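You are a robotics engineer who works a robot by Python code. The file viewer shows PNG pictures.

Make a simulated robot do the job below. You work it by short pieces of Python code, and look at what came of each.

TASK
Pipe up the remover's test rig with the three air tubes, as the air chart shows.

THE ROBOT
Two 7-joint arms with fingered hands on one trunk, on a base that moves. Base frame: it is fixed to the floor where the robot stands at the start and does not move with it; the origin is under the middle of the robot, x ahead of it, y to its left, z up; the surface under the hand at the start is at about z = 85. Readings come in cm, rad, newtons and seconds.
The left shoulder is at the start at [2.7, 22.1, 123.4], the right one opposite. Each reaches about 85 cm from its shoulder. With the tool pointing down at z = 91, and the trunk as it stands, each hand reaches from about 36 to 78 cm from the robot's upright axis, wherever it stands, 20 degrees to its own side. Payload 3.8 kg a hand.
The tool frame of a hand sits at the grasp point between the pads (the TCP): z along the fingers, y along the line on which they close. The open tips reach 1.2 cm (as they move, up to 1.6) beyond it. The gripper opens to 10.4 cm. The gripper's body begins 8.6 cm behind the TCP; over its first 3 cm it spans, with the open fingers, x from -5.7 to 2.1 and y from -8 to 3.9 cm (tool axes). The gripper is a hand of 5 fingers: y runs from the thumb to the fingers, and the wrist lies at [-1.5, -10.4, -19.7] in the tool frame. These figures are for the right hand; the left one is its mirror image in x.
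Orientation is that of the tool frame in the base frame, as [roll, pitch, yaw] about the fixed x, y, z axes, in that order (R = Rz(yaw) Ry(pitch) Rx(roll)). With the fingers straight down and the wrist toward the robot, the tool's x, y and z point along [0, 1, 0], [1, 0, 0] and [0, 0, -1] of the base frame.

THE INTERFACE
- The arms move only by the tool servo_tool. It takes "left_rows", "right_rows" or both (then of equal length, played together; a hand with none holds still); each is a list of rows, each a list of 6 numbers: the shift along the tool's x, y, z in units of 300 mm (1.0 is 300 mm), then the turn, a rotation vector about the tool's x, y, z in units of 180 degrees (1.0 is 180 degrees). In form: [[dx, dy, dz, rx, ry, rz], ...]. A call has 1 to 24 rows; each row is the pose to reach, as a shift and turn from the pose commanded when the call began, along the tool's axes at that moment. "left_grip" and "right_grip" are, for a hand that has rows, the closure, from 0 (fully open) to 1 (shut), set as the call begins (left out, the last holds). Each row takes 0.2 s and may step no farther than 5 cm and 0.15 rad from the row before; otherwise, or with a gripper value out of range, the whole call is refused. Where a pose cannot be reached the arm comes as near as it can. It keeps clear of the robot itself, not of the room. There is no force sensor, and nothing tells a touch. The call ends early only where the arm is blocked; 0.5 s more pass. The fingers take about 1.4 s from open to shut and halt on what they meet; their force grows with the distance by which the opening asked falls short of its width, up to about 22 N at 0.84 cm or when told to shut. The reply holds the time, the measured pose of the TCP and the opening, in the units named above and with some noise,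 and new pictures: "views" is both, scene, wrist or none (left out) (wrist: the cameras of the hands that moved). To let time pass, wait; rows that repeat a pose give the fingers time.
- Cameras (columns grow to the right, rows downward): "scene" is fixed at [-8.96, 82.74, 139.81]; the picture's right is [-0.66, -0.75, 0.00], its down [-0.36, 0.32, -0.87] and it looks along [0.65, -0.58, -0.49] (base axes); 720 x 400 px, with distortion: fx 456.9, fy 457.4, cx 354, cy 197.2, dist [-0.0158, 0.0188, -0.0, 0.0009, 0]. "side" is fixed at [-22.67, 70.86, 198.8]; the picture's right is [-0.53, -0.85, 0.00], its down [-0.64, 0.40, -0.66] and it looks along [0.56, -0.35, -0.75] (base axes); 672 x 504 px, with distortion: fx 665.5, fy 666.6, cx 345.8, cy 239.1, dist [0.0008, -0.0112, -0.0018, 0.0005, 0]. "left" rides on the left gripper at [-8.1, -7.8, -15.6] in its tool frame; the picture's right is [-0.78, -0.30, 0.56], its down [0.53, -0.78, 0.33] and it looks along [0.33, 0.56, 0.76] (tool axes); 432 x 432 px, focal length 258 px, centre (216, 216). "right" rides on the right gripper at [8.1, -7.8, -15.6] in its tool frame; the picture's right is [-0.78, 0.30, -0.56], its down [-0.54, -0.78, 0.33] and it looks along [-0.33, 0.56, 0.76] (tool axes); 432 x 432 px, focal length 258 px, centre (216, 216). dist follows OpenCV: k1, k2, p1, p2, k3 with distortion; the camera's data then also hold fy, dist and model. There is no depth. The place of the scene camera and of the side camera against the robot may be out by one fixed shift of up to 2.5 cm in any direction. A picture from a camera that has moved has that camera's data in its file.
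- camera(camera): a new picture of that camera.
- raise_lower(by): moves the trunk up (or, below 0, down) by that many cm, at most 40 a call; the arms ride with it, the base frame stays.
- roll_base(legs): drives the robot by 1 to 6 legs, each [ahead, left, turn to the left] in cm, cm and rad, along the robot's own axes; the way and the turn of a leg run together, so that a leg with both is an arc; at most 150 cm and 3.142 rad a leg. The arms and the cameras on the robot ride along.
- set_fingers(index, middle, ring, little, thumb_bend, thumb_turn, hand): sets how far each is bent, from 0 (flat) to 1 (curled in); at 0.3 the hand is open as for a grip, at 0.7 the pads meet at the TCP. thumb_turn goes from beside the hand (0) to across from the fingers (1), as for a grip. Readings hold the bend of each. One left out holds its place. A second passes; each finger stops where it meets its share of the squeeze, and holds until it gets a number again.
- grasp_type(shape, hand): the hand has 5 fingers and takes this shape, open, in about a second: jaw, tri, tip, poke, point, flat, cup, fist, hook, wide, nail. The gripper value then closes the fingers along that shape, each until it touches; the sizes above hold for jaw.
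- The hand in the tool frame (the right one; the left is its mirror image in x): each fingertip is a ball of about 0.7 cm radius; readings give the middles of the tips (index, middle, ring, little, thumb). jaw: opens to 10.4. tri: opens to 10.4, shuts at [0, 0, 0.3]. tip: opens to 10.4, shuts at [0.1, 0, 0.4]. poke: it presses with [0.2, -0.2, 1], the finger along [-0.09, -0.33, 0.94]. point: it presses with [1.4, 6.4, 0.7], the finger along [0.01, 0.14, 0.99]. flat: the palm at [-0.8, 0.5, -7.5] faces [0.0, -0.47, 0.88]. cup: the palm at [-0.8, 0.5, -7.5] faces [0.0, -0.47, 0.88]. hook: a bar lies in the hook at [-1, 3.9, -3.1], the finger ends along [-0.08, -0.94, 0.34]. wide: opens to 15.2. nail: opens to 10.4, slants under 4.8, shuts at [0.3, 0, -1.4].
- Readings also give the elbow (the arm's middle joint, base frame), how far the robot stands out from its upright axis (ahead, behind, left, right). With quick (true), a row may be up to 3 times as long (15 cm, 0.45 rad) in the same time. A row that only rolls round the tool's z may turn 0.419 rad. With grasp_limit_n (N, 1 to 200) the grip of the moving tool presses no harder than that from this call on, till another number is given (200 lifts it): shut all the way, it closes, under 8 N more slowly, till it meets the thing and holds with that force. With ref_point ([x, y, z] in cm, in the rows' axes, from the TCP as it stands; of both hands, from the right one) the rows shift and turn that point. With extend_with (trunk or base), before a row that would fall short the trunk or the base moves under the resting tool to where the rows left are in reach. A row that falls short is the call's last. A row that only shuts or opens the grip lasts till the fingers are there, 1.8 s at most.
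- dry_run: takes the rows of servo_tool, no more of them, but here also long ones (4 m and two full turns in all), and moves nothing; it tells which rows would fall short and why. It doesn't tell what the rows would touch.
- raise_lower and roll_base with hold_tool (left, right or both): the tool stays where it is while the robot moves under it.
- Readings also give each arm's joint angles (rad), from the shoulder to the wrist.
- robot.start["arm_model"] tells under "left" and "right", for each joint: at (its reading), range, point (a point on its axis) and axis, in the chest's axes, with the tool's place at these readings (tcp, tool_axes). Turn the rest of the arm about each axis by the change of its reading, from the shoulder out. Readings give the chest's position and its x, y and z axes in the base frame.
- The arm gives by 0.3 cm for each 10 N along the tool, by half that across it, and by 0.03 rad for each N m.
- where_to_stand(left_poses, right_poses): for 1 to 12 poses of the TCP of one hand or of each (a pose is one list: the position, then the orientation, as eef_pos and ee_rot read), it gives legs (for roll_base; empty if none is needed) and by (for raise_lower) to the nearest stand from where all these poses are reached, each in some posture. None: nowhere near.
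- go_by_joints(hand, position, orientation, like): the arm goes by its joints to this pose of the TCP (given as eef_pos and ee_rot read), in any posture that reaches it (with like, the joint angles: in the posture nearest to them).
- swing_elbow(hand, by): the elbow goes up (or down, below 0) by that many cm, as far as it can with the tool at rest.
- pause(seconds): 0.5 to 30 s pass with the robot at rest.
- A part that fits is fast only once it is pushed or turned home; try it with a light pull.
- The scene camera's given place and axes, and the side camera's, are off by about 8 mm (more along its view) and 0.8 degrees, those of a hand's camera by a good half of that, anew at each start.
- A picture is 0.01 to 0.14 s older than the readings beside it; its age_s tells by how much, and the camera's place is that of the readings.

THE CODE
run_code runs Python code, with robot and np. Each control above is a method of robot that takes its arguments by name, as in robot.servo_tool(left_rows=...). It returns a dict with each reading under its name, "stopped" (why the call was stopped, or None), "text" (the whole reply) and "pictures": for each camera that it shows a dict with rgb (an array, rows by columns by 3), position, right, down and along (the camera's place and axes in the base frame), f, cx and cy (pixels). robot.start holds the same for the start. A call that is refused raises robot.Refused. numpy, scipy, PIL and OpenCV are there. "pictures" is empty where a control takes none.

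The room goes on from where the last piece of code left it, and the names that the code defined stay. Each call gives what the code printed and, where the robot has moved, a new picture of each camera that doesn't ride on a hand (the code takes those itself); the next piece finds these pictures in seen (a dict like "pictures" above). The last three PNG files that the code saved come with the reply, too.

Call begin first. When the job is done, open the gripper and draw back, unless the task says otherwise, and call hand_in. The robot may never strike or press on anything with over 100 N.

Request:
begin()

```text
The code runs in /workdir/runs/start0.
time: 0.0
left_eef_pos: [43.39, 24.07, 116.84]
left_ee_rot: [-3.142, 0.001, 1.57]
left_grip_width: 10.38
left_shape: jaw
left_bend: [0.3, 0.3, 0.3, 0.3, 0.3, 0.97]
left_fingertips: [[-0.59, 5.83, 0.36], [1.17, 5.88, 0.31], [2.86, 5.92, 0.0], [4.35, 5.67, -1.86], [0.02, -5.84, 0.19]]
left_joint angles: [0.895, 0.805, -0.239, 2.215, 0.939, -2.005, 0.672]
left_elbow: [20.05, 42.47, 111.51]
right_eef_pos: [44.34, -15.78, 114.99]
right_ee_rot: [-3.141, 0.0, 1.569]
right_grip_width: 10.4
right_shape: jaw
right_bend: [0.3, 0.3, 0.3, 0.3, 0.3, 0.97]
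right_fingertips: [[0.56, 5.82, 0.25], [-1.11, 5.97, 0.33], [-2.85, 5.98, -0.01], [-4.36, 5.72, -1.91], [0.0, -5.9, 0.13]]
right_joint angles: [1.026, 0.661, -0.529, 2.201, 0.82, -2.009, 0.857]
right_elbow: [23.91, -39.04, 112.04]
trunk travel left (down, up): [-30.8, 14.9]
robot x, y, heading: [-0.07, 0.28, 0.002]
stands out: [52.0, 31.6, 50.6, 46.4]
chest position: [-1.2, 0.05, 123.57]
chest axes: [[0.9982, 0.0, -0.06], [0.0, 1.0, 0.0], [0.06, 0.0, 0.9982]]
at 0 s; pictures: scene, side
```

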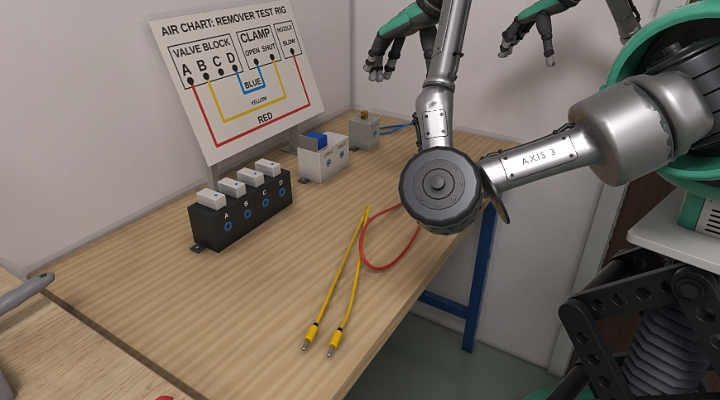

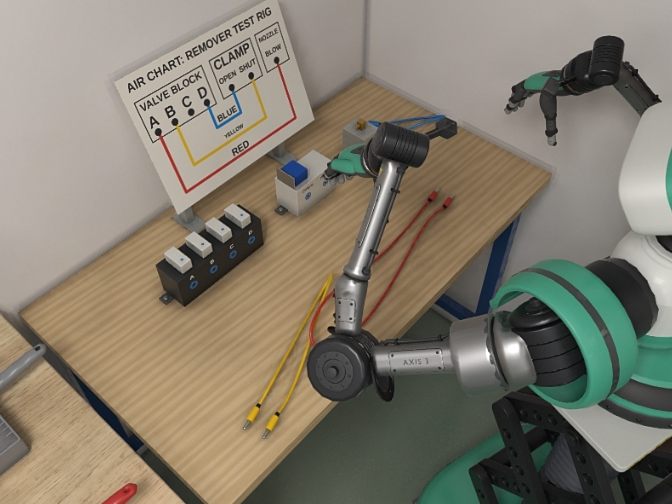

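```python
from PIL import Image
import cv2, json
print(robot.start.keys())
print(robot.start['arm_model'])
P={}
for c in ['scene','side','left','right']:
    r=robot.camera(camera=c)
    P[c]=r['pictures'][c]
    print({k:v for k,v in P[c].items() if k!='rgb'})
def save(n,im,s=2):
    Image.fromarray(im).resize((int(im.shape[1]*s),int(im.shape[0]*s)),Image.LANCZOS).save(n)
save('l.png',P['left']['rgb']);save('r.png',P['right']['rgb']);save('s.png',P['side']['rgb'])
```

```text
dict_keys(['stopped', 'text', 'time', 'left_eef_pos', 'left_ee_rot', 'left_grip_width', 'left_shape', 'left_bend', 'left_fingertips', 'left_joint angles', 'left_elbow', 'right_eef_pos', 'right_ee_rot', 'right_grip_width', 'right_shape', 'right_bend', 'right_fingertips', 'right_joint angles', 'right_elbow', 'trunk travel left (down, up)', 'robot x, y, heading', 'stands out', 'chest position', 'chest axes', 'pictures', 'arm_model'])
{'left': {'at': [0.89535, 0.80442, -0.23946, 2.21465, 0.93934, -2.00556, 0.67108], 'range': [[-1.15192, 2.96706], [-0.40143, 2.56563], [-2.56563, 2.56563], [0.03491, 2.51327], [-2.86234, 2.86234], [-2.00713, 2.00713], [-3.00197, 3.00197]], 'point': [[3.97, 15.2, 0.03], [3.97, 22.11, 0.03], [8.72, 28.42, -3.77], [21.97, 42.66, -10.71], [27.37, 38.15, -2.38], [33.34, 25.57, 15.05], [36.91, 25.57, 10.86]], 'axis': [[0.0, -1.0, 0.0], [0.6251, 0.0, 0.7805], [-0.5413, -0.7204, 0.4335], [0.398, -0.6737, -0.6227], [-0.2674, 0.564, -0.7812], [-0.4734, -0.7831, -0.4034], [-0.6486, 0.0, 0.7611]], 'slides': [False, False, False, False, False, False, False], 'tcp': [44.95, 24.07, -4.02], 'tool_axes': [[0.0, 1.0, 0.0], [0.9982, 0.0, 0.0599], [0.0599, 0.0, -0.9982]]}, 'right': {'at': [1.02625, 0.66165, -0.52831, 2.20156, 0.82083, -2.00975, 0.85643], 'range': [[-1.15192, 2.96706], [-0.40143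, 2.56563], [-2.56563, 2.56563], [0.03491, 2.51327], [-2.86234, 2.86234], [-2.00713, 2.00713], [-3.00197, 3.00197]], 'point': [[3.97, -15.21, 0.02], [3.97, -22.11, 0.02], [9.89, -27.5, -3.56], [25.79, -38.88, -10.19], [30.5, -32.48, -2.73], [34.45, -17.23, 13.06], [38.02, -17.24, 8.88]], 'axis': [[0.0, -1.0, 0.0], [-0.5178, 0.0, -0.8555], [0.675, -0.6144, -0.4085], [-0.193, -0.6814, 0.706], [0.1771, 0.6835, 0.7081], [0.5746, -0.6559, 0.4895], [0.6481, -0.0005, -0.7616]], 'slides': [False, False, False, False, False, False, False], 'tcp': [46.05, -15.74, -6.01], 'tool_axes': [[0.0011, 1.0, 0.0002], [0.9982, -0.0011, 0.0592], [0.0592, 0.0002, -0.9982]]}}
{'position': array([ -8.96,  82.74, 139.81]), 'right': array([-0.662 , -0.7495,  0.    ]), 'down': array([-0.3648,  0.3222, -0.8736]), 'along': array([ 0.6547, -0.5783, -0.4867]), 'f': 456.9, 'cx': 354.0, 'cy': 197.2, 'fy': 457.4, 'dist': array([-0.0158,  0.0188, -0.    ,  0.0009,  0.    ]), 'model': 'radial', 'age_s': 0.063}
{'position': array([-22.67,  70.86, 198.8 ]), 'right': array([-0.5308, -0.8475,  0.    ]), 'down': array([-0.6384,  0.3998, -0.6577]), 'along': array([ 0.5574, -0.3491, -0.7533]), 'f': 665.5, 'cx': 345.8, 'cy': 239.1, 'fy': 666.6, 'dist': array([ 0.0008, -0.0112, -0.0018,  0.0005,  0.    ]), 'model': 'radial', 'age_s': 0.091}
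{'position': array([ 35.52,  15.89, 132.46]), 'right': array([-0.2958, -0.7774, -0.5551]), 'down': array([-0.7768,  0.534 , -0.3339]), 'along': array([ 0.556 ,  0.3324, -0.7619]), 'f': 258.3, 'cx': 216.0, 'cy': 216.0, 'age_s': 0.044}
{'position': array([ 36.66,  -7.63, 130.41]), 'right': array([ 0.2953, -0.7757,  0.5578]), 'down': array([-0.777 , -0.5346, -0.3322]), 'along': array([ 0.5559, -0.3353, -0.7606]), 'f': 258.3, 'cx': 216.0, 'cy': 216.0, 'age_s': 0.045}
at 0 s; pictures: l.png, r.png, s.png
```

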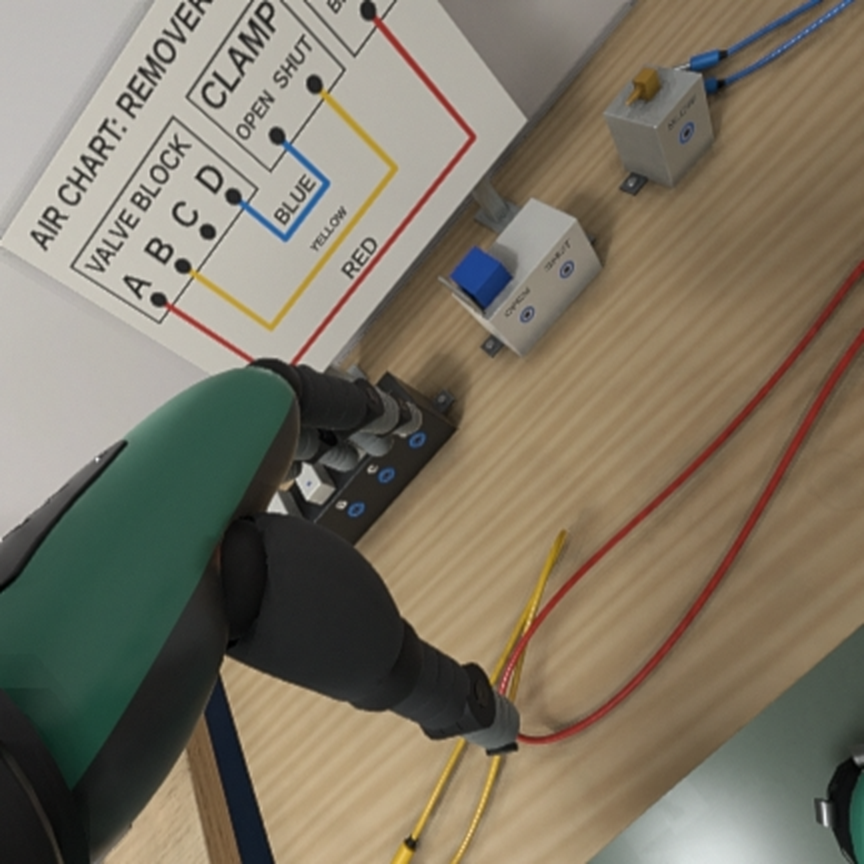

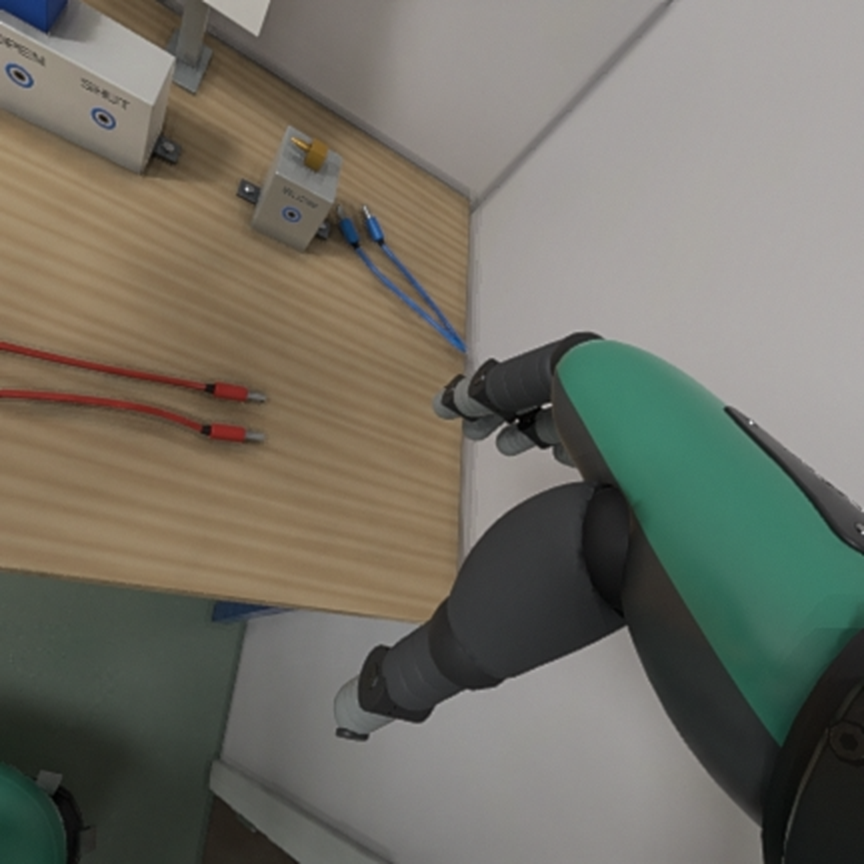

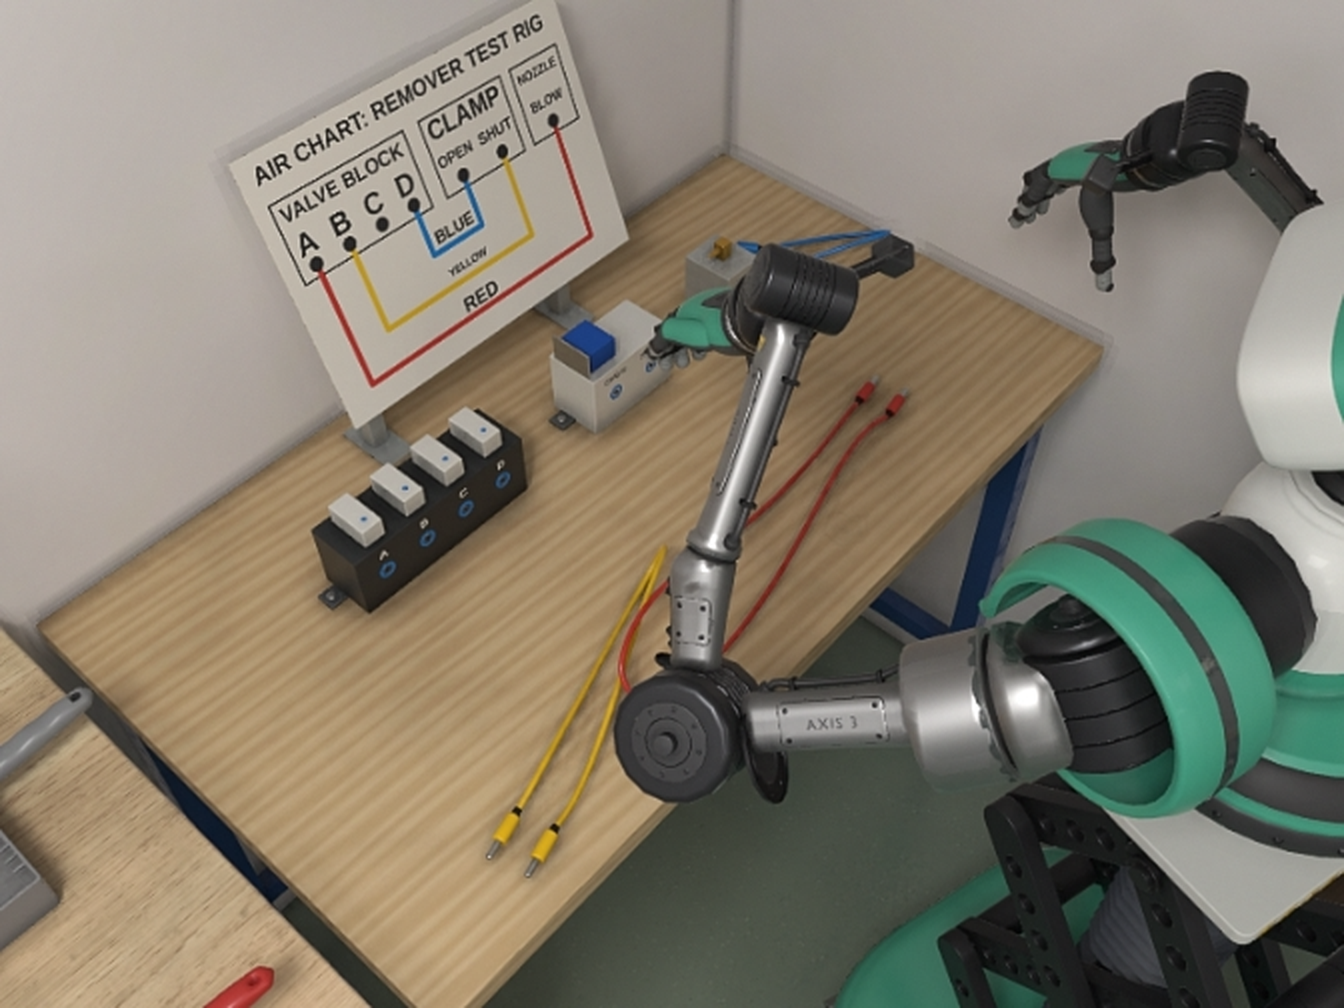

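```python
from scipy.spatial.transform import Rotation as Ro
np.set_printoptions(precision=2,suppress=True)
def ray(c,u,v):
    fy=c.get('fy',c['f'])
    if 'dist' in c:
        K=np.array([[c['f'],0,c['cx']],[0,fy,c['cy']],[0,0,1.]])
        x,y=cv2.undistortPoints(np.array([[[u,v]]],float),K,np.array(c['dist'],float))[0,0]
    else:
        x=(u-c['cx'])/c['f'];y=(v-c['cy'])/fy
    d=c['along']+x*c['right']+y*c['down']
    return np.array(c['position'],float),d/np.linalg.norm(d)
def onz(c,u,v,z):
    o,d=ray(c,u,v);return o+d*(z-o[2])/d[2]
def tri(obs):
    A=np.zeros((3,3));b=np.zeros(3);R=[]
    for c,u,v in obs:
        o,d=ray(c,u,v);M=np.eye(3)-np.outer(d,d);A+=M;b+=M@o;R.append((o,M))
    p=np.linalg.solve(A,b)
    return p,np.array([np.linalg.norm(M@(p-o)) for o,M in R])
def proj(c,p):
    q=np.array(p)-c['position'];x=q@c['right']/(q@c['along']);y=q@c['down']/(q@c['along'])
    if 'dist' in c:
        k1,k2,p1,p2,k3=c['dist'];r2=x*x+y*y;f=1+k1*r2+k2*r2*r2
        x,y=x*f+2*p1*x*y+p2*(r2+2*x*x),y*f+p1*(r2+2*y*y)+2*p2*x*y
    return np.array([c['cx']+c['f']*x,c['cy']+c.get('fy',c['f'])*y])
S,D,L,Rr=P['scene'],P['side'],P['left'],P['right']
for n,o in dict(
 A=[(S,228,226.5),(D,194,284.5)],
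 B=[(S,247.5,214),(D,214,269),(L,178,254.5)],
 C=[(S,265.5,202.5),(D,233,254),(L,193.5,237.5)],
 D=[(S,282,192),(D,251.5,240),(L,209,220)],
 OPEN=[(S,329,162),(D,308,195.5),(L,264,157),(Rr,10,37.5)],
 SHUT=[(S,342,154.5),(L,283.5,135),(Rr,52,59)],
 BLOW=[(S,374,133),(L,343.5,66),(Rr,145.5,107)],
 y1=[(S,304,349),(D,245,428)],y2=[(S,329,355),(D,265,437)],
 r1=[(D,438,189),(Rr,133,199)],r2=[(D,454,195),(Rr,132,218.5)],
 b1=[(L,353,30),(Rr,186,114)],
).items():
    print(n,*tri(o))
for n,(u,v) in dict(c1=(20,315),c2=(363,77),c3=(551,175),c4=(240,504),c5=(205,504)).items(): print(n,onz(D,u,v,85))
```

```text
A [60.13 53.59 94.15] [0.59 0.59]
B [64.27 47.14 90.98] [1.11 1.29 1.31]
C [65.71 42.   91.08] [1.11 1.37 1.37]
D [67.07 36.93 91.23] [1.1  1.4  1.35]
OPEN [72.21 19.71 91.02] [1.45 1.63 0.85 0.93]
SHUT [73.11 13.62 91.53] [1.06 0.63 0.7 ]
BLOW [77.53 -1.97 92.02] [1.15 0.57 0.85]
y1 [29.45 58.41 90.94] [0.3 0.3]
y2 [26.38 56.3  90.73] [0.17 0.17]
r1 [ 63.26 -10.05  84.02] [0.65 0.65]
r2 [ 59.2  -11.72  84.63] [0.61 0.61]
b1 [88.36 -9.76 87.29] [0.15 0.15]
c1 [79.6  86.28 85.  ]
c2 [111.29 -18.87  85.  ]
c3 [ 52.36 -36.07  85.  ]
c4 [20.77 64.72 85.  ]
c5 [23.9  69.74 85.  ]
at 0 s; pictures: none, as the robot has not moved
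```

```python
import time, pickle
ST=dict(robot.start)
def upd(r):
    for k,v in r.items():
        if k not in('pictures',): ST[k]=v
    if r.get('stopped'): print('STOPPED:',r['stopped'])
    return r
def pose(h):
    return np.array(ST[h+'_eef_pos'],float),Ro.from_euler('xyz',ST[h+'_ee_rot']).as_matrix()
def eul(R): return Ro.from_matrix(R).as_euler('xyz')
def mkrows(p0,R0,p1,R1,step=3.0,ang=0.12,n=None):
    d=R0.T@(np.array(p1)-p0);rv=Ro.from_matrix(R0.T@R1).as_rotvec()
    if n is None: n=max(1,int(np.ceil(max(np.linalg.norm(d)/step,np.linalg.norm(rv)/ang))))
    return [list(np.r_[d*(i/n)/30,rv*(i/n)/np.pi]) for i in range(1,n+1)]
def move(h,p1,R1=None,step=3.0,ang=0.12,grip=None,verbose=True,**kw):
    p0,R0=pose(h)
    if R1 is None:R1=R0
    p1=np.array(p1,float)
    n=len(mkrows(p0,R0,p1,R1,step,ang));k=int(np.ceil(n/24))
    for j in range(k):
        p0,R0=pose(h);f=1/(k-j)
        pp=p0+(p1-p0)*f;RR=R0@Ro.from_rotvec(Ro.from_matrix(R0.T@R1).as_rotvec()*f).as_matrix()
        rows=mkrows(p0,R0,pp,RR,step,ang)
        if len(rows)>24: rows=mkrows(p0,R0,pp,RR,n=24)
        a={h+'_rows':rows};a.update(kw)
        if grip is not None:a[h+'_grip']=grip
        r=upd(robot.servo_tool(**a))
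        if r.get('stopped'):break
    p,R=pose(h)
    if verbose:print(h,'at',p,'err',p-p1,'rot err %.3f'%np.linalg.norm(Ro.from_matrix(R.T@R1).as_rotvec()),'w',ST[h+'_grip_width'],'q',np.array(ST[h+'_joint angles']))
    return r
def dry(h,p1,R1=None):
    p0,R0=pose(h)
    if R1 is None:R1=R0
    rows=mkrows(p0,R0,np.array(p1,float),R1,n=10)
    return robot.dry_run(**{h+'_rows':rows})
PICS=[]
def shot(c,name=None,s=2):
    r=upd(robot.camera(camera=c));p=dict(r['pictures'][c]);p['cam']=c
    if c in('left','right'):p['tp'],p['tR']=pose(c)
    p['poses']={h:pose(h) for h in('left','right')}
    p['tips']={h:np.array(ST[h+'_fingertips']) for h in('left','right')}
    PICS.append(p)
    if name:save(name,p['rgb'],s)
    print('pic',len(PICS)-1,c)
    return p
def Rdown(yaw):  # tool y (thumb->fingers) heading yaw in deg, z down
    a=np.radians(yaw);y=np.array([np.cos(a),np.sin(a),0]);z=np.array([0,0,-1.]);return np.c_[np.cross(y,z),y,z]
AM=robot.start['arm_model']
def fk(h,q,full=False):
    m=AM[h];R=np.eye(3);t=np.zeros(3);pts=[]
    for i in range(7):
        a=np.array(m['axis'][i]);a=a/np.linalg.norm(a);p=np.array(m['point'][i])
        pts.append(R@p+t)
        Ri=Ro.from_rotvec(a*(q[i]-m['at'][i])).as_matrix()
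        t=R@(p-Ri@p)+t;R=R@Ri
    C=np.array(ST['chest axes']).T;c=np.array(ST['chest position'])
    P_=C@(R@np.array(m['tcp'])+t)+c;R_=C@R@np.array(m['tool_axes']).T
    if full:return P_,R_,np.array([C@x+c for x in pts])
    return P_,R_
for h in('left','right'):print(fk(h,ST[h+'_joint angles'],True),pose(h))
print(dry('left',[45,35,105],Rdown(0))['text'])
print(dry('left',[60,40,93],Rdown(106))['text'])
print(dry('right',[68,15,93],Rdown(-74))['text'])
print(dry('right',[68,15,93],Rdown(106))['text'])
```

```text
(array([ 43.43,  24.14, 116.87]), array([[-0.,  1.,  0.],
       [ 1.,  0., -0.],
       [-0.,  0., -1.]]), array([[  2.76,  15.25, 123.36],
       [  2.76,  22.16, 123.36],
       [  7.27,  28.47, 119.28],
       [ 20.07,  42.72, 111.56],
       [ 25.96,  38.21, 119.55],
       [ 32.97,  25.63, 136.59],
       [ 36.29,  25.63, 132.2 ]])) (array([ 43.39,  24.07, 116.84]), array([[ 0.,  1.,  0.],
       [ 1., -0., -0.],
       [-0.,  0., -1.]]))
(array([ 44.43, -15.66, 114.79]), array([[ 0.,  1., -0.],
       [ 1., -0.,  0.],
       [ 0., -0., -1.]]), array([[  2.76, -15.16, 123.35],
       [  2.76, -22.06, 123.35],
       [  8.46, -27.45, 119.42],
       [ 23.94, -38.81, 111.84],
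       [ 29.09, -32.41, 119.  ],
       [ 33.99, -17.16, 134.52],
       [ 37.31, -17.17, 130.13]])) (array([ 44.34, -15.78, 114.99]), array([[ 0.,  1., -0.],
       [ 1., -0.,  0.],
       [ 0., -0., -1.]]))
every row is in reach
left fingertips at the last pose, as now bent (base frame): [[50.8, 34.4, 104.8], [50.9, 36.1, 104.7], [51.0, 37.8, 105.1], [50.7, 39.3, 107.0], [39.1, 35.0, 104.9]]
every row is in reach
left fingertips at the last pose, as now bent (base frame): [[58.9, 45.8, 92.8], [57.3, 45.4, 92.7], [55.6, 45.0, 93.1], [54.3, 44.3, 95.0], [61.6, 34.4, 92.9]]
right hand would fall short: row 8, 9, 10 (row 8: joint 2 at its end (1 is at the shoulder); short by 4.2 cm and 0.122 rad; no clear posture reaches the last pose from here; it does with the base 14.1 cm ahead and 14.1 to the left and the trunk moved by -15.0; with extend_with the robot looks for a place from which the rows are in reach)
right fingertips at the last pose, as now bent (base frame): [[70.2, 9.6, 92.6], [68.6, 9.1, 92.5], [66.9, 8.6, 92.9], [65.4, 8.4, 94.8], [66.4, 20.7, 92.7]]
right hand would fall short: row 8, 9, 10 (row 8: the arm is stretched; short by 2.2 cm and 0.087 rad; no clear posture reaches the last pose from here; it does with the base 20.0 cm ahead and 0.0 to the left; with extend_with the robot looks for a place from which the rows are in reach)
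right fingertips at the last pose, as now bent (base frame): [[65.8, 20.5, 92.6], [67.4, 21.0, 92.5], [69.1, 21.5, 92.9], [70.6, 21.7, 94.8], [69.6, 9.4, 92.7]]
at 0 s; pictures: scene, side
```

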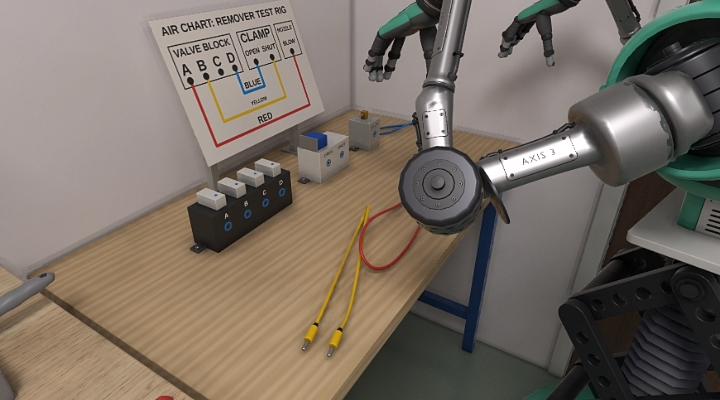

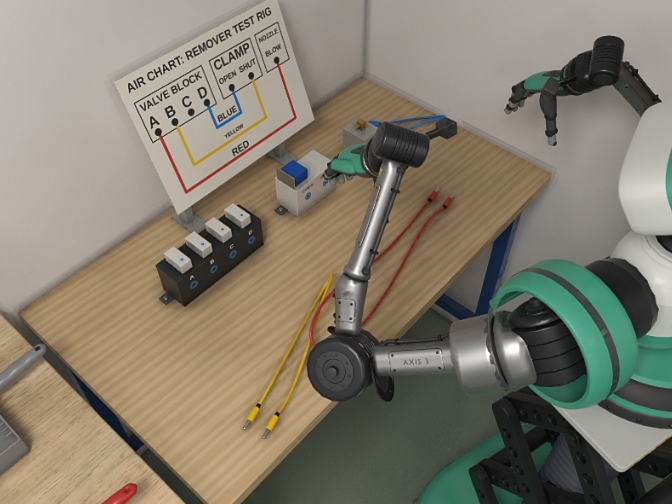

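```python
for c in('scene','side','left','right'):shot(c)
move('left',[50,42,106],Rdown(0));shot('left','a.png')
move('left',[50,52,104],Rdown(10));shot('left','b.png')
move('left',[38,60,104],Rdown(30));shot('left','c.png')
```

```text
pic 0 scene
pic 1 side
pic 2 left
pic 3 right
left at [ 50.04  41.95 106.08] err [ 0.04 -0.05  0.08] rot err 0.001 w 10.38 q [ 0.41  1.17 -0.03  1.82  1.1  -1.35  0.25]
pic 4 left
left at [ 50.09  52.25 104.04] err [0.09 0.25 0.04] rot err 0.006 w 10.38 q [ 0.31  1.2   0.07  1.61  1.09 -1.27  0.18]
pic 5 left
left at [ 37.87  59.82 103.96] err [-0.13 -0.18 -0.04] rot err 0.009 w 10.38 q [-0.24  0.95  0.83  1.85  0.86 -1.48  0.27]
pic 6 left
at 5 s; pictures: scene, side, a.png, b.png, c.png
```

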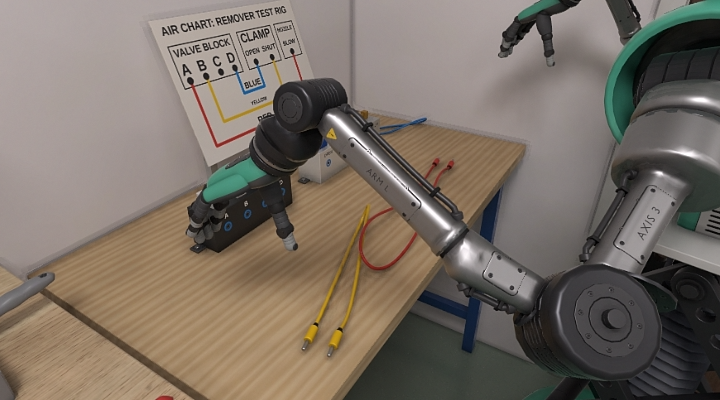

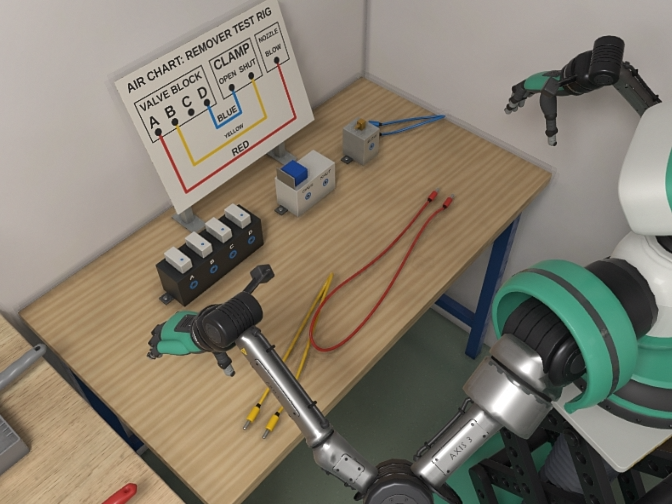

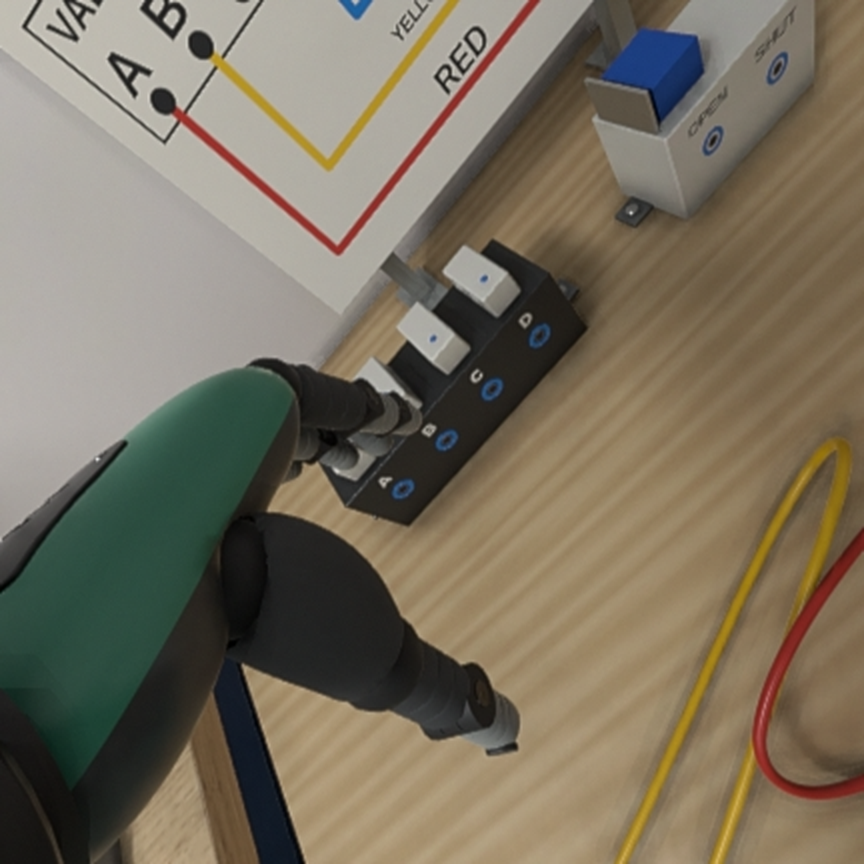

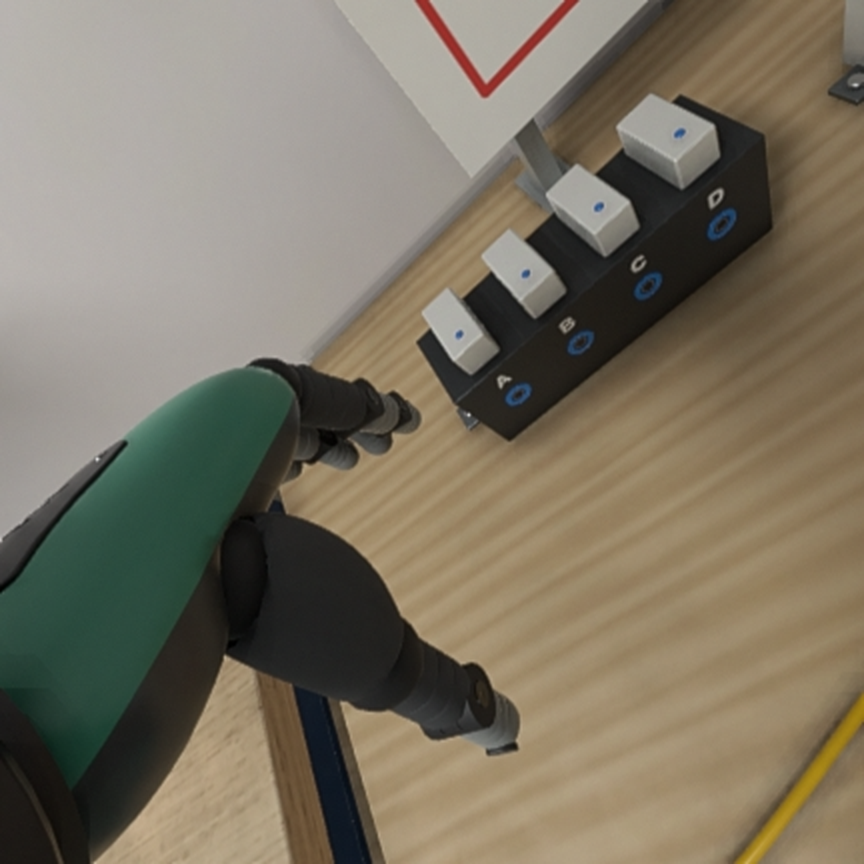

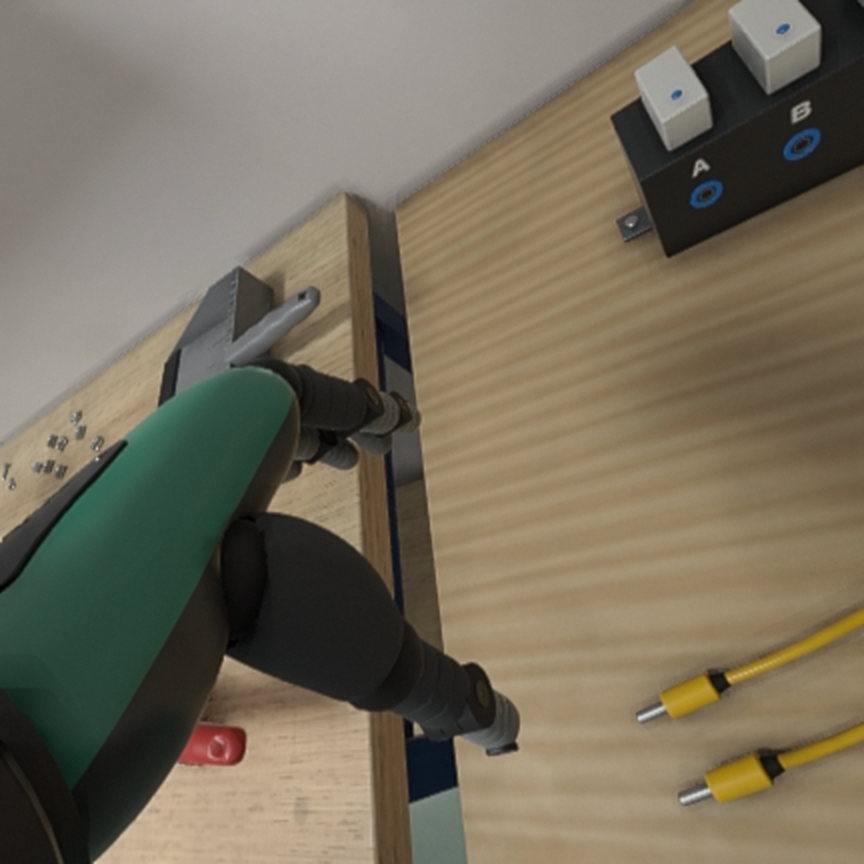

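```python
def Rax(ax,deg): 
    ax=np.array(ax,float);return Ro.from_rotvec(ax/np.linalg.norm(ax)*np.radians(deg)).as_matrix()
move('left',[45,58,106],Rdown(0));shot('left')
move('left',[50,48,102],Rax([0,1,0],-25)@Rdown(0));shot('left','a.png')
move('left',[55,36,103],Rax([0,1,0],-25)@Rdown(10));shot('left','b.png')
move('left',[58,24,104],Rax([0,1,0],-20)@Rdown(-5));shot('left','c.png')
```

```text
left at [ 45.17  57.91 106.09] err [ 0.17 -0.09  0.09] rot err 0.009 w 10.38 q [ 0.04  1.23  0.45  1.51  1.31 -1.32 -0.21]
pic 7 left
left at [ 49.77  48.13 102.13] err [-0.23  0.13  0.13] rot err 0.008 w 10.38 q [-0.14  0.81  0.53  1.9   1.01 -0.9  -0.12]
pic 8 left
left at [ 55.21  35.91 102.95] err [ 0.21 -0.09 -0.05] rot err 0.007 w 10.38 q [ 0.18  0.67  0.11  2.04  0.41 -1.09  0.42]
pic 9 left
left at [ 57.9  24.1 103.9] err [-0.1  0.1 -0.1] rot err 0.005 w 10.38 q [ 0.48  0.59 -0.23  1.97  0.41 -1.24  0.34]
pic 10 left
at 11 s; pictures: scene, side, a.png, b.png, c.png
```

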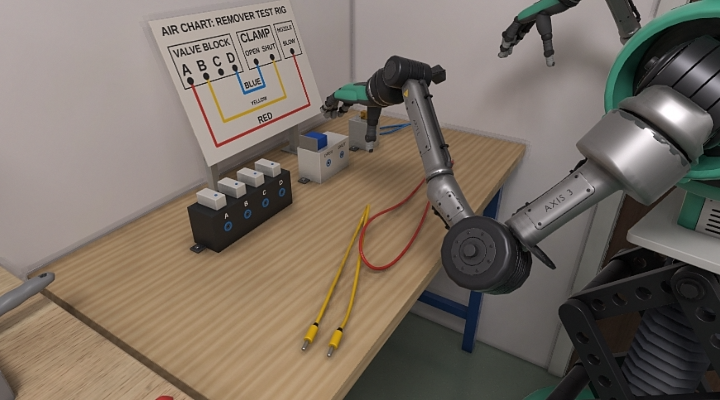

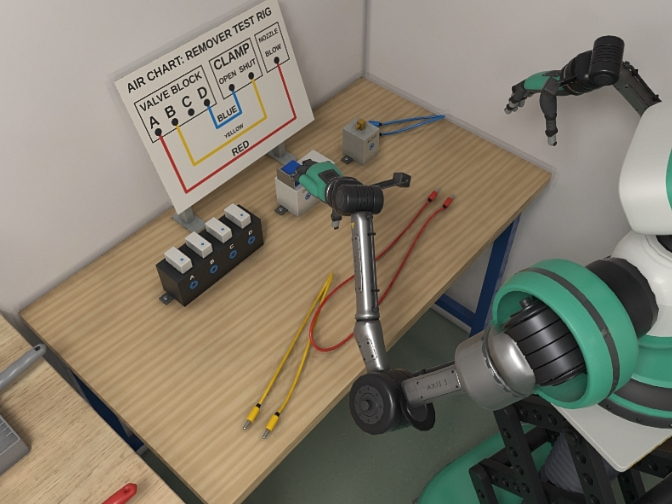

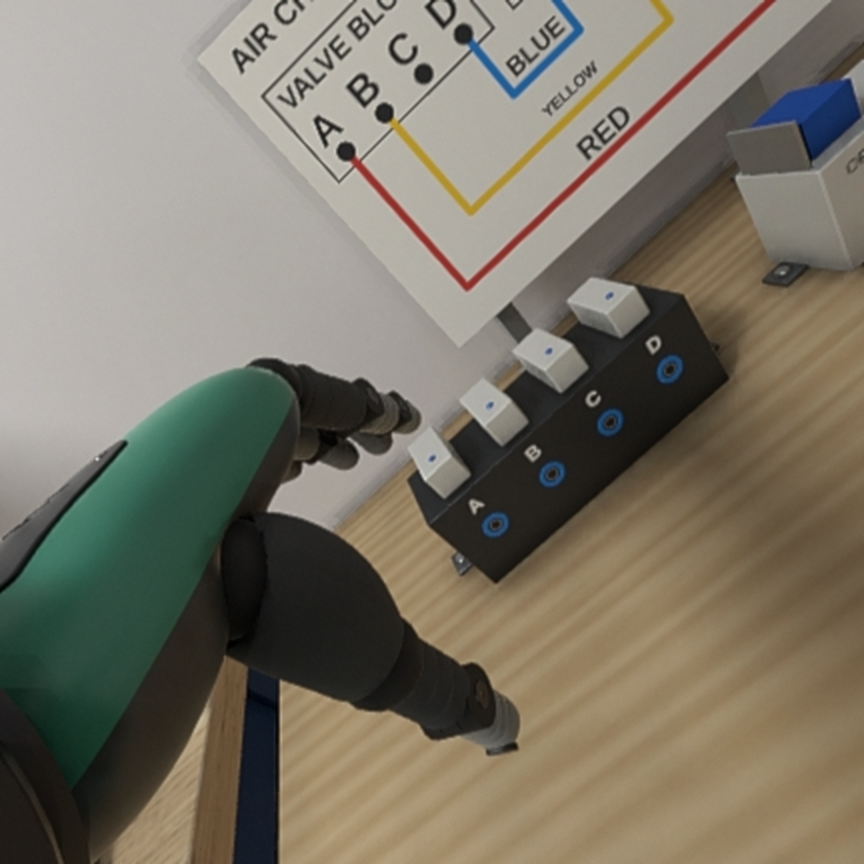

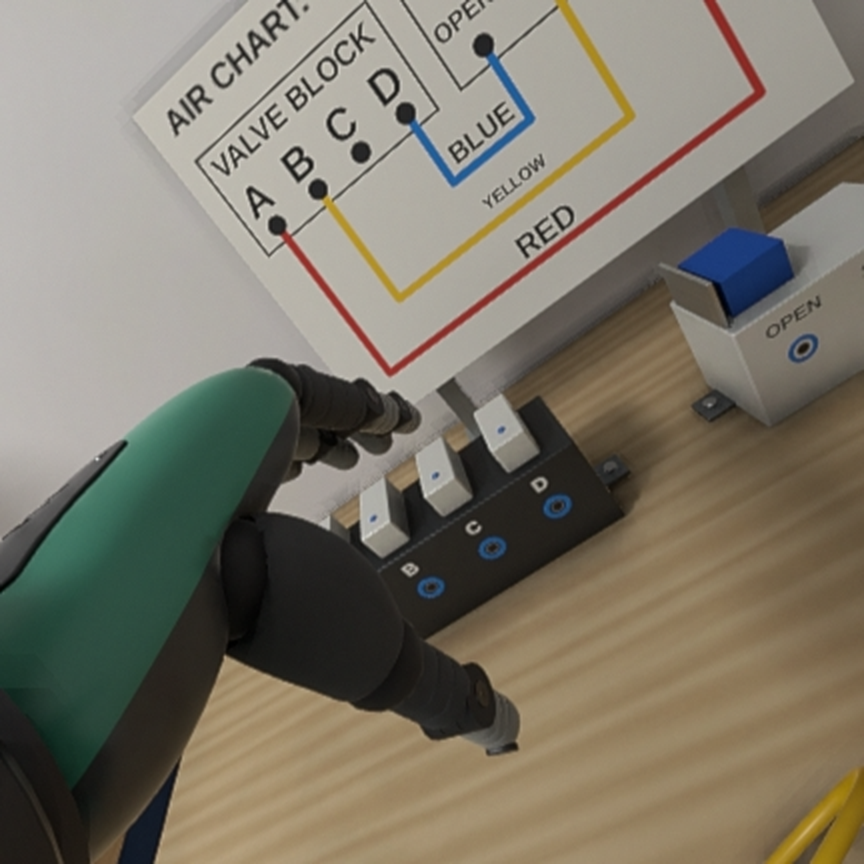

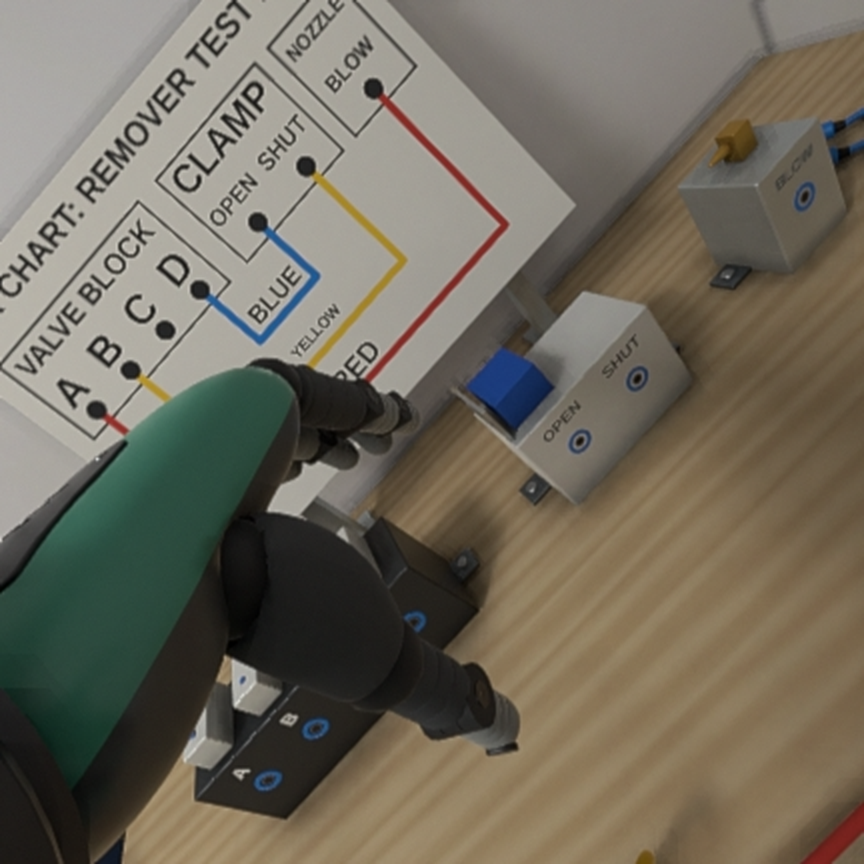

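```python
move('left',[58,34,106],Rdown(-40));shot('left','a.png')
move('left',[54,42,105],Rdown(50));shot('left','b.png')
move('left',[50,45,105],Rdown(20));shot('left')
move('left',[45,50,110],Rdown(15));shot('left')
move('right',[50,0,108],Rdown(10));shot('right','c.png')
```

```text
left at [ 57.94  34.09 105.8 ] err [-0.06  0.09 -0.2 ] rot err 0.007 w 10.38 q [ 0.92  0.73 -0.26  1.34  1.17 -1.56 -0.56]
pic 11 left
left at [ 54.23  41.87 105.09] err [ 0.23 -0.13  0.09] rot err 0.012 w 10.38 q [ 0.74  0.77 -0.25  1.71  0.33 -1.82  0.95]
pic 12 left
left at [ 49.83  44.9  104.95] err [-0.17 -0.1  -0.05] rot err 0.010 w 10.38 q [ 0.39  0.98  0.07  1.85  0.75 -1.54  0.48]
pic 13 left
left at [ 44.85  50.04 110.  ] err [-0.15  0.04  0.  ] rot err 0.005 w 10.38 q [ 0.23  1.04  0.41  1.86  0.94 -1.61  0.26]
pic 14 left
right at [ 50.13  -0.04 107.84] err [ 0.13 -0.04 -0.16] rot err 0.007 w 10.39 q [ 1.24  0.41 -1.03  1.85  0.73 -1.68  0.96]
pic 15 right
at 20 s; pictures: scene, side, a.png, b.png, c.png
```

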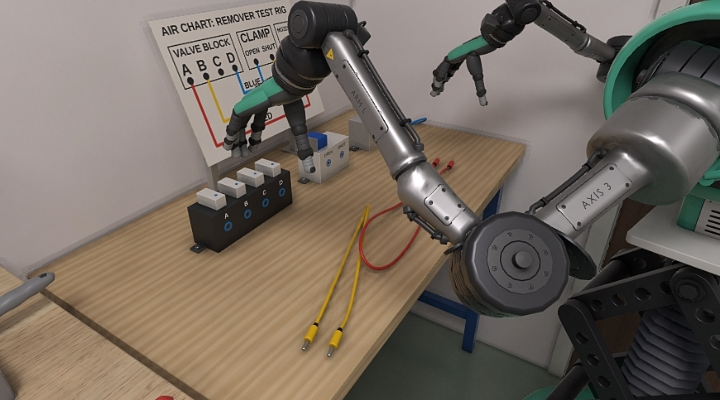

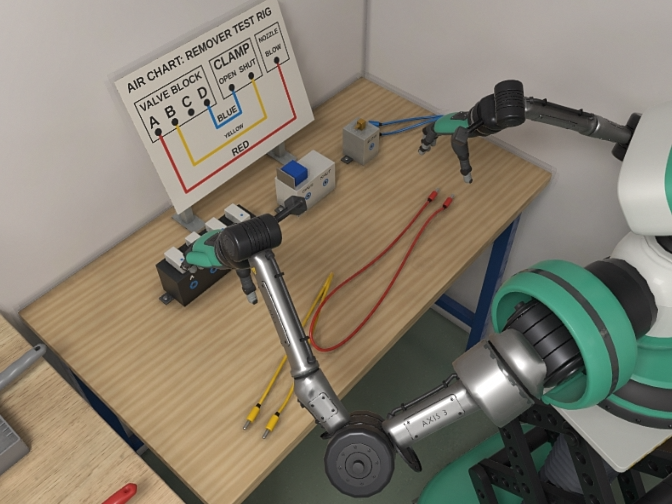

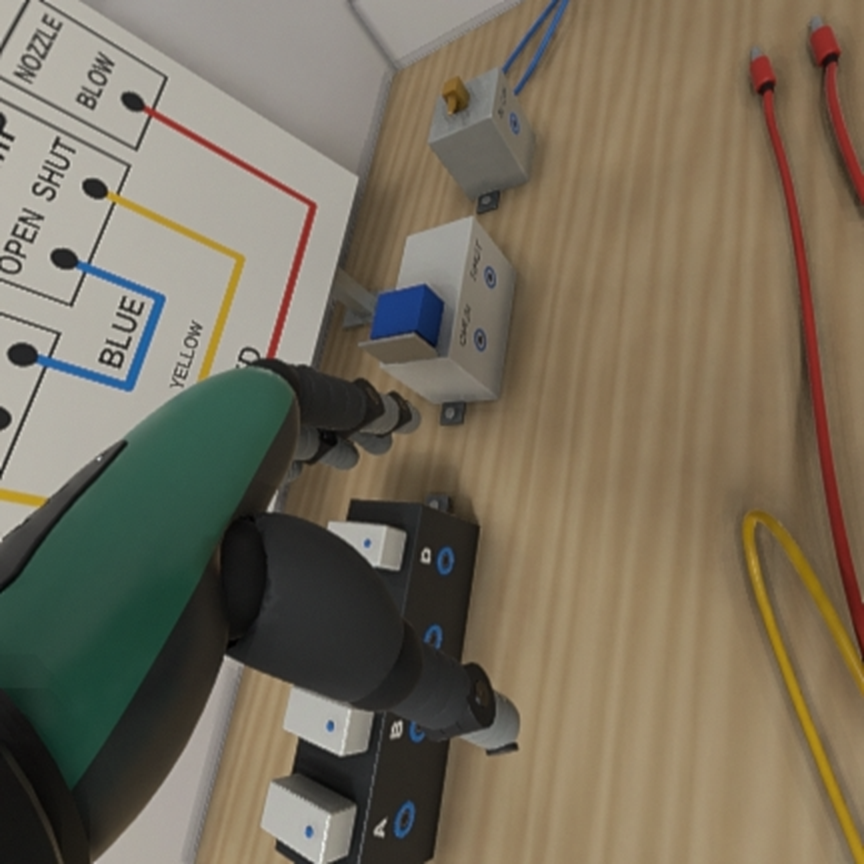

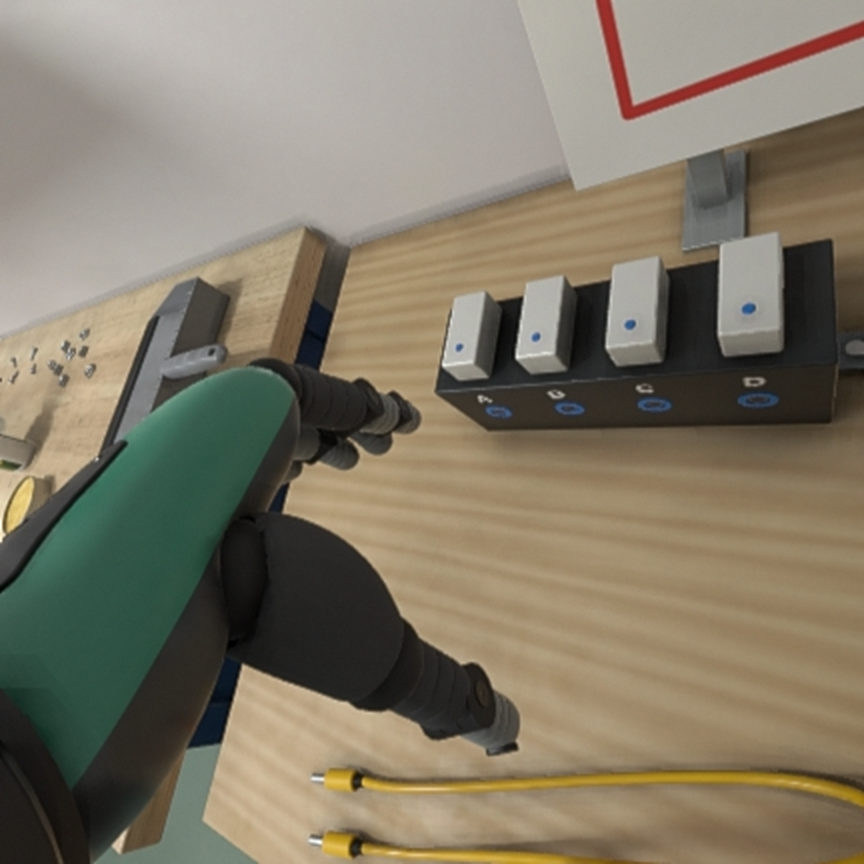

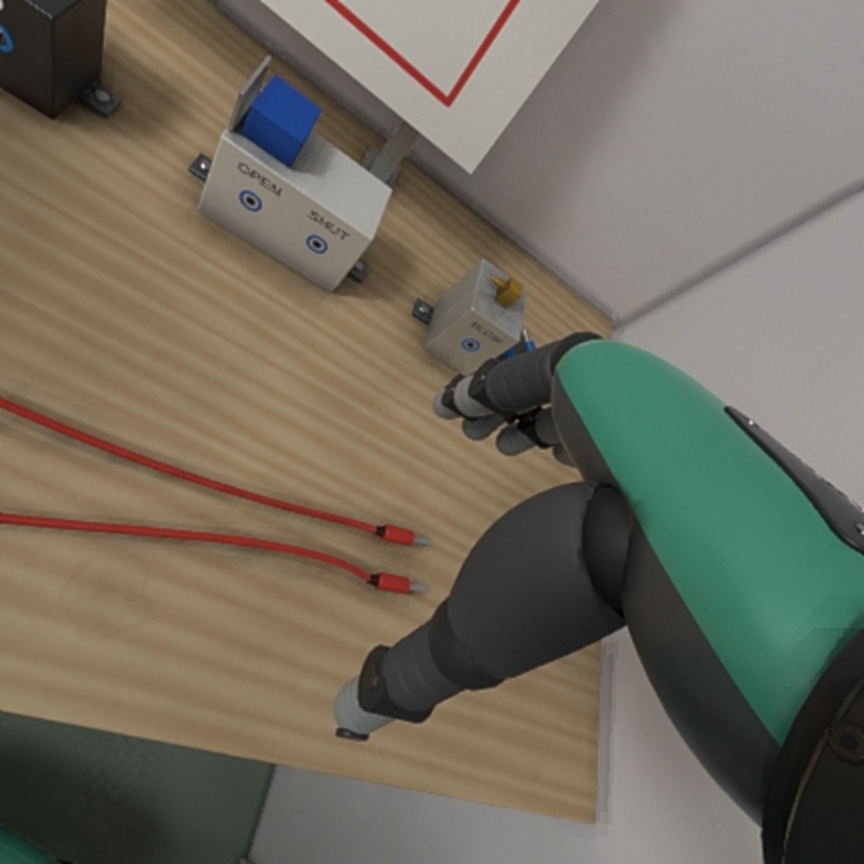

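```python
print(ST['right_elbow'],ST['stands out'])
print('far corner',tri([(PICS[15],306.5,164),(PICS[11],198,35),(PICS[10],384,27),(PICS[3],235,103)]))
print('near corner',tri([(PICS[15],297,412),(PICS[1],551,175),(PICS[0],526,143)]), onz(PICS[15],297,412,85))
move('right',[55,10,105],Rax([0,1,0],-20)@Rdown(30));shot('right','a.png')
print(ST['right_elbow'],ST['stands out'])
move('right',[54,18,106],Rax([0,1,0],-15)@Rdown(50));shot('right','b.png')
print(ST['right_elbow'],ST['stands out'])
move('right',[62,2,103],Rdown(35));shot('right','c.png')
print(ST['right_elbow'],ST['stands out'])
```

```text
[29.06, -31.2, 114.24] [57.8, 31.6, 56.7, 38.2]
far corner (array([110.37, -20.45,  84.73]), array([0.51, 0.61, 0.31, 0.41]))
near corner (array([ 49.  , -31.38,  90.53]), array([0.9 , 0.39, 1.01])) [ 51.29 -37.27  85.  ]
right at [ 54.81  10.08 105.16] err [-0.19  0.08  0.16] rot err 0.007 w 10.39 q [ 1.24  0.26 -1.24  1.7   0.43 -1.25  0.77]
pic 16 right
[29.75, -27.06, 113.13] [62.0, 31.6, 56.7, 33.4]
right at [ 53.91  18.08 105.88] err [-0.09  0.08 -0.12] rot err 0.005 w 10.39 q [ 1.36  0.05 -1.25  1.4   0.75 -1.13  0.38]
pic 17 right
[31.09, -20.73, 116.57] [61.3, 31.6, 56.7, 30.0]
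right at [ 62.32   1.93 103.14] err [ 0.32 -0.07  0.14] rot err 0.009 w 10.39 q [ 1.33  0.27 -1.1   1.21  1.02 -1.18  0.22]
pic 18 right
[30.5, -27.29, 116.19] [70.4, 31.6, 56.7, 35.1]
at 24 s; pictures: scene, side, a.png, b.png, c.png
```

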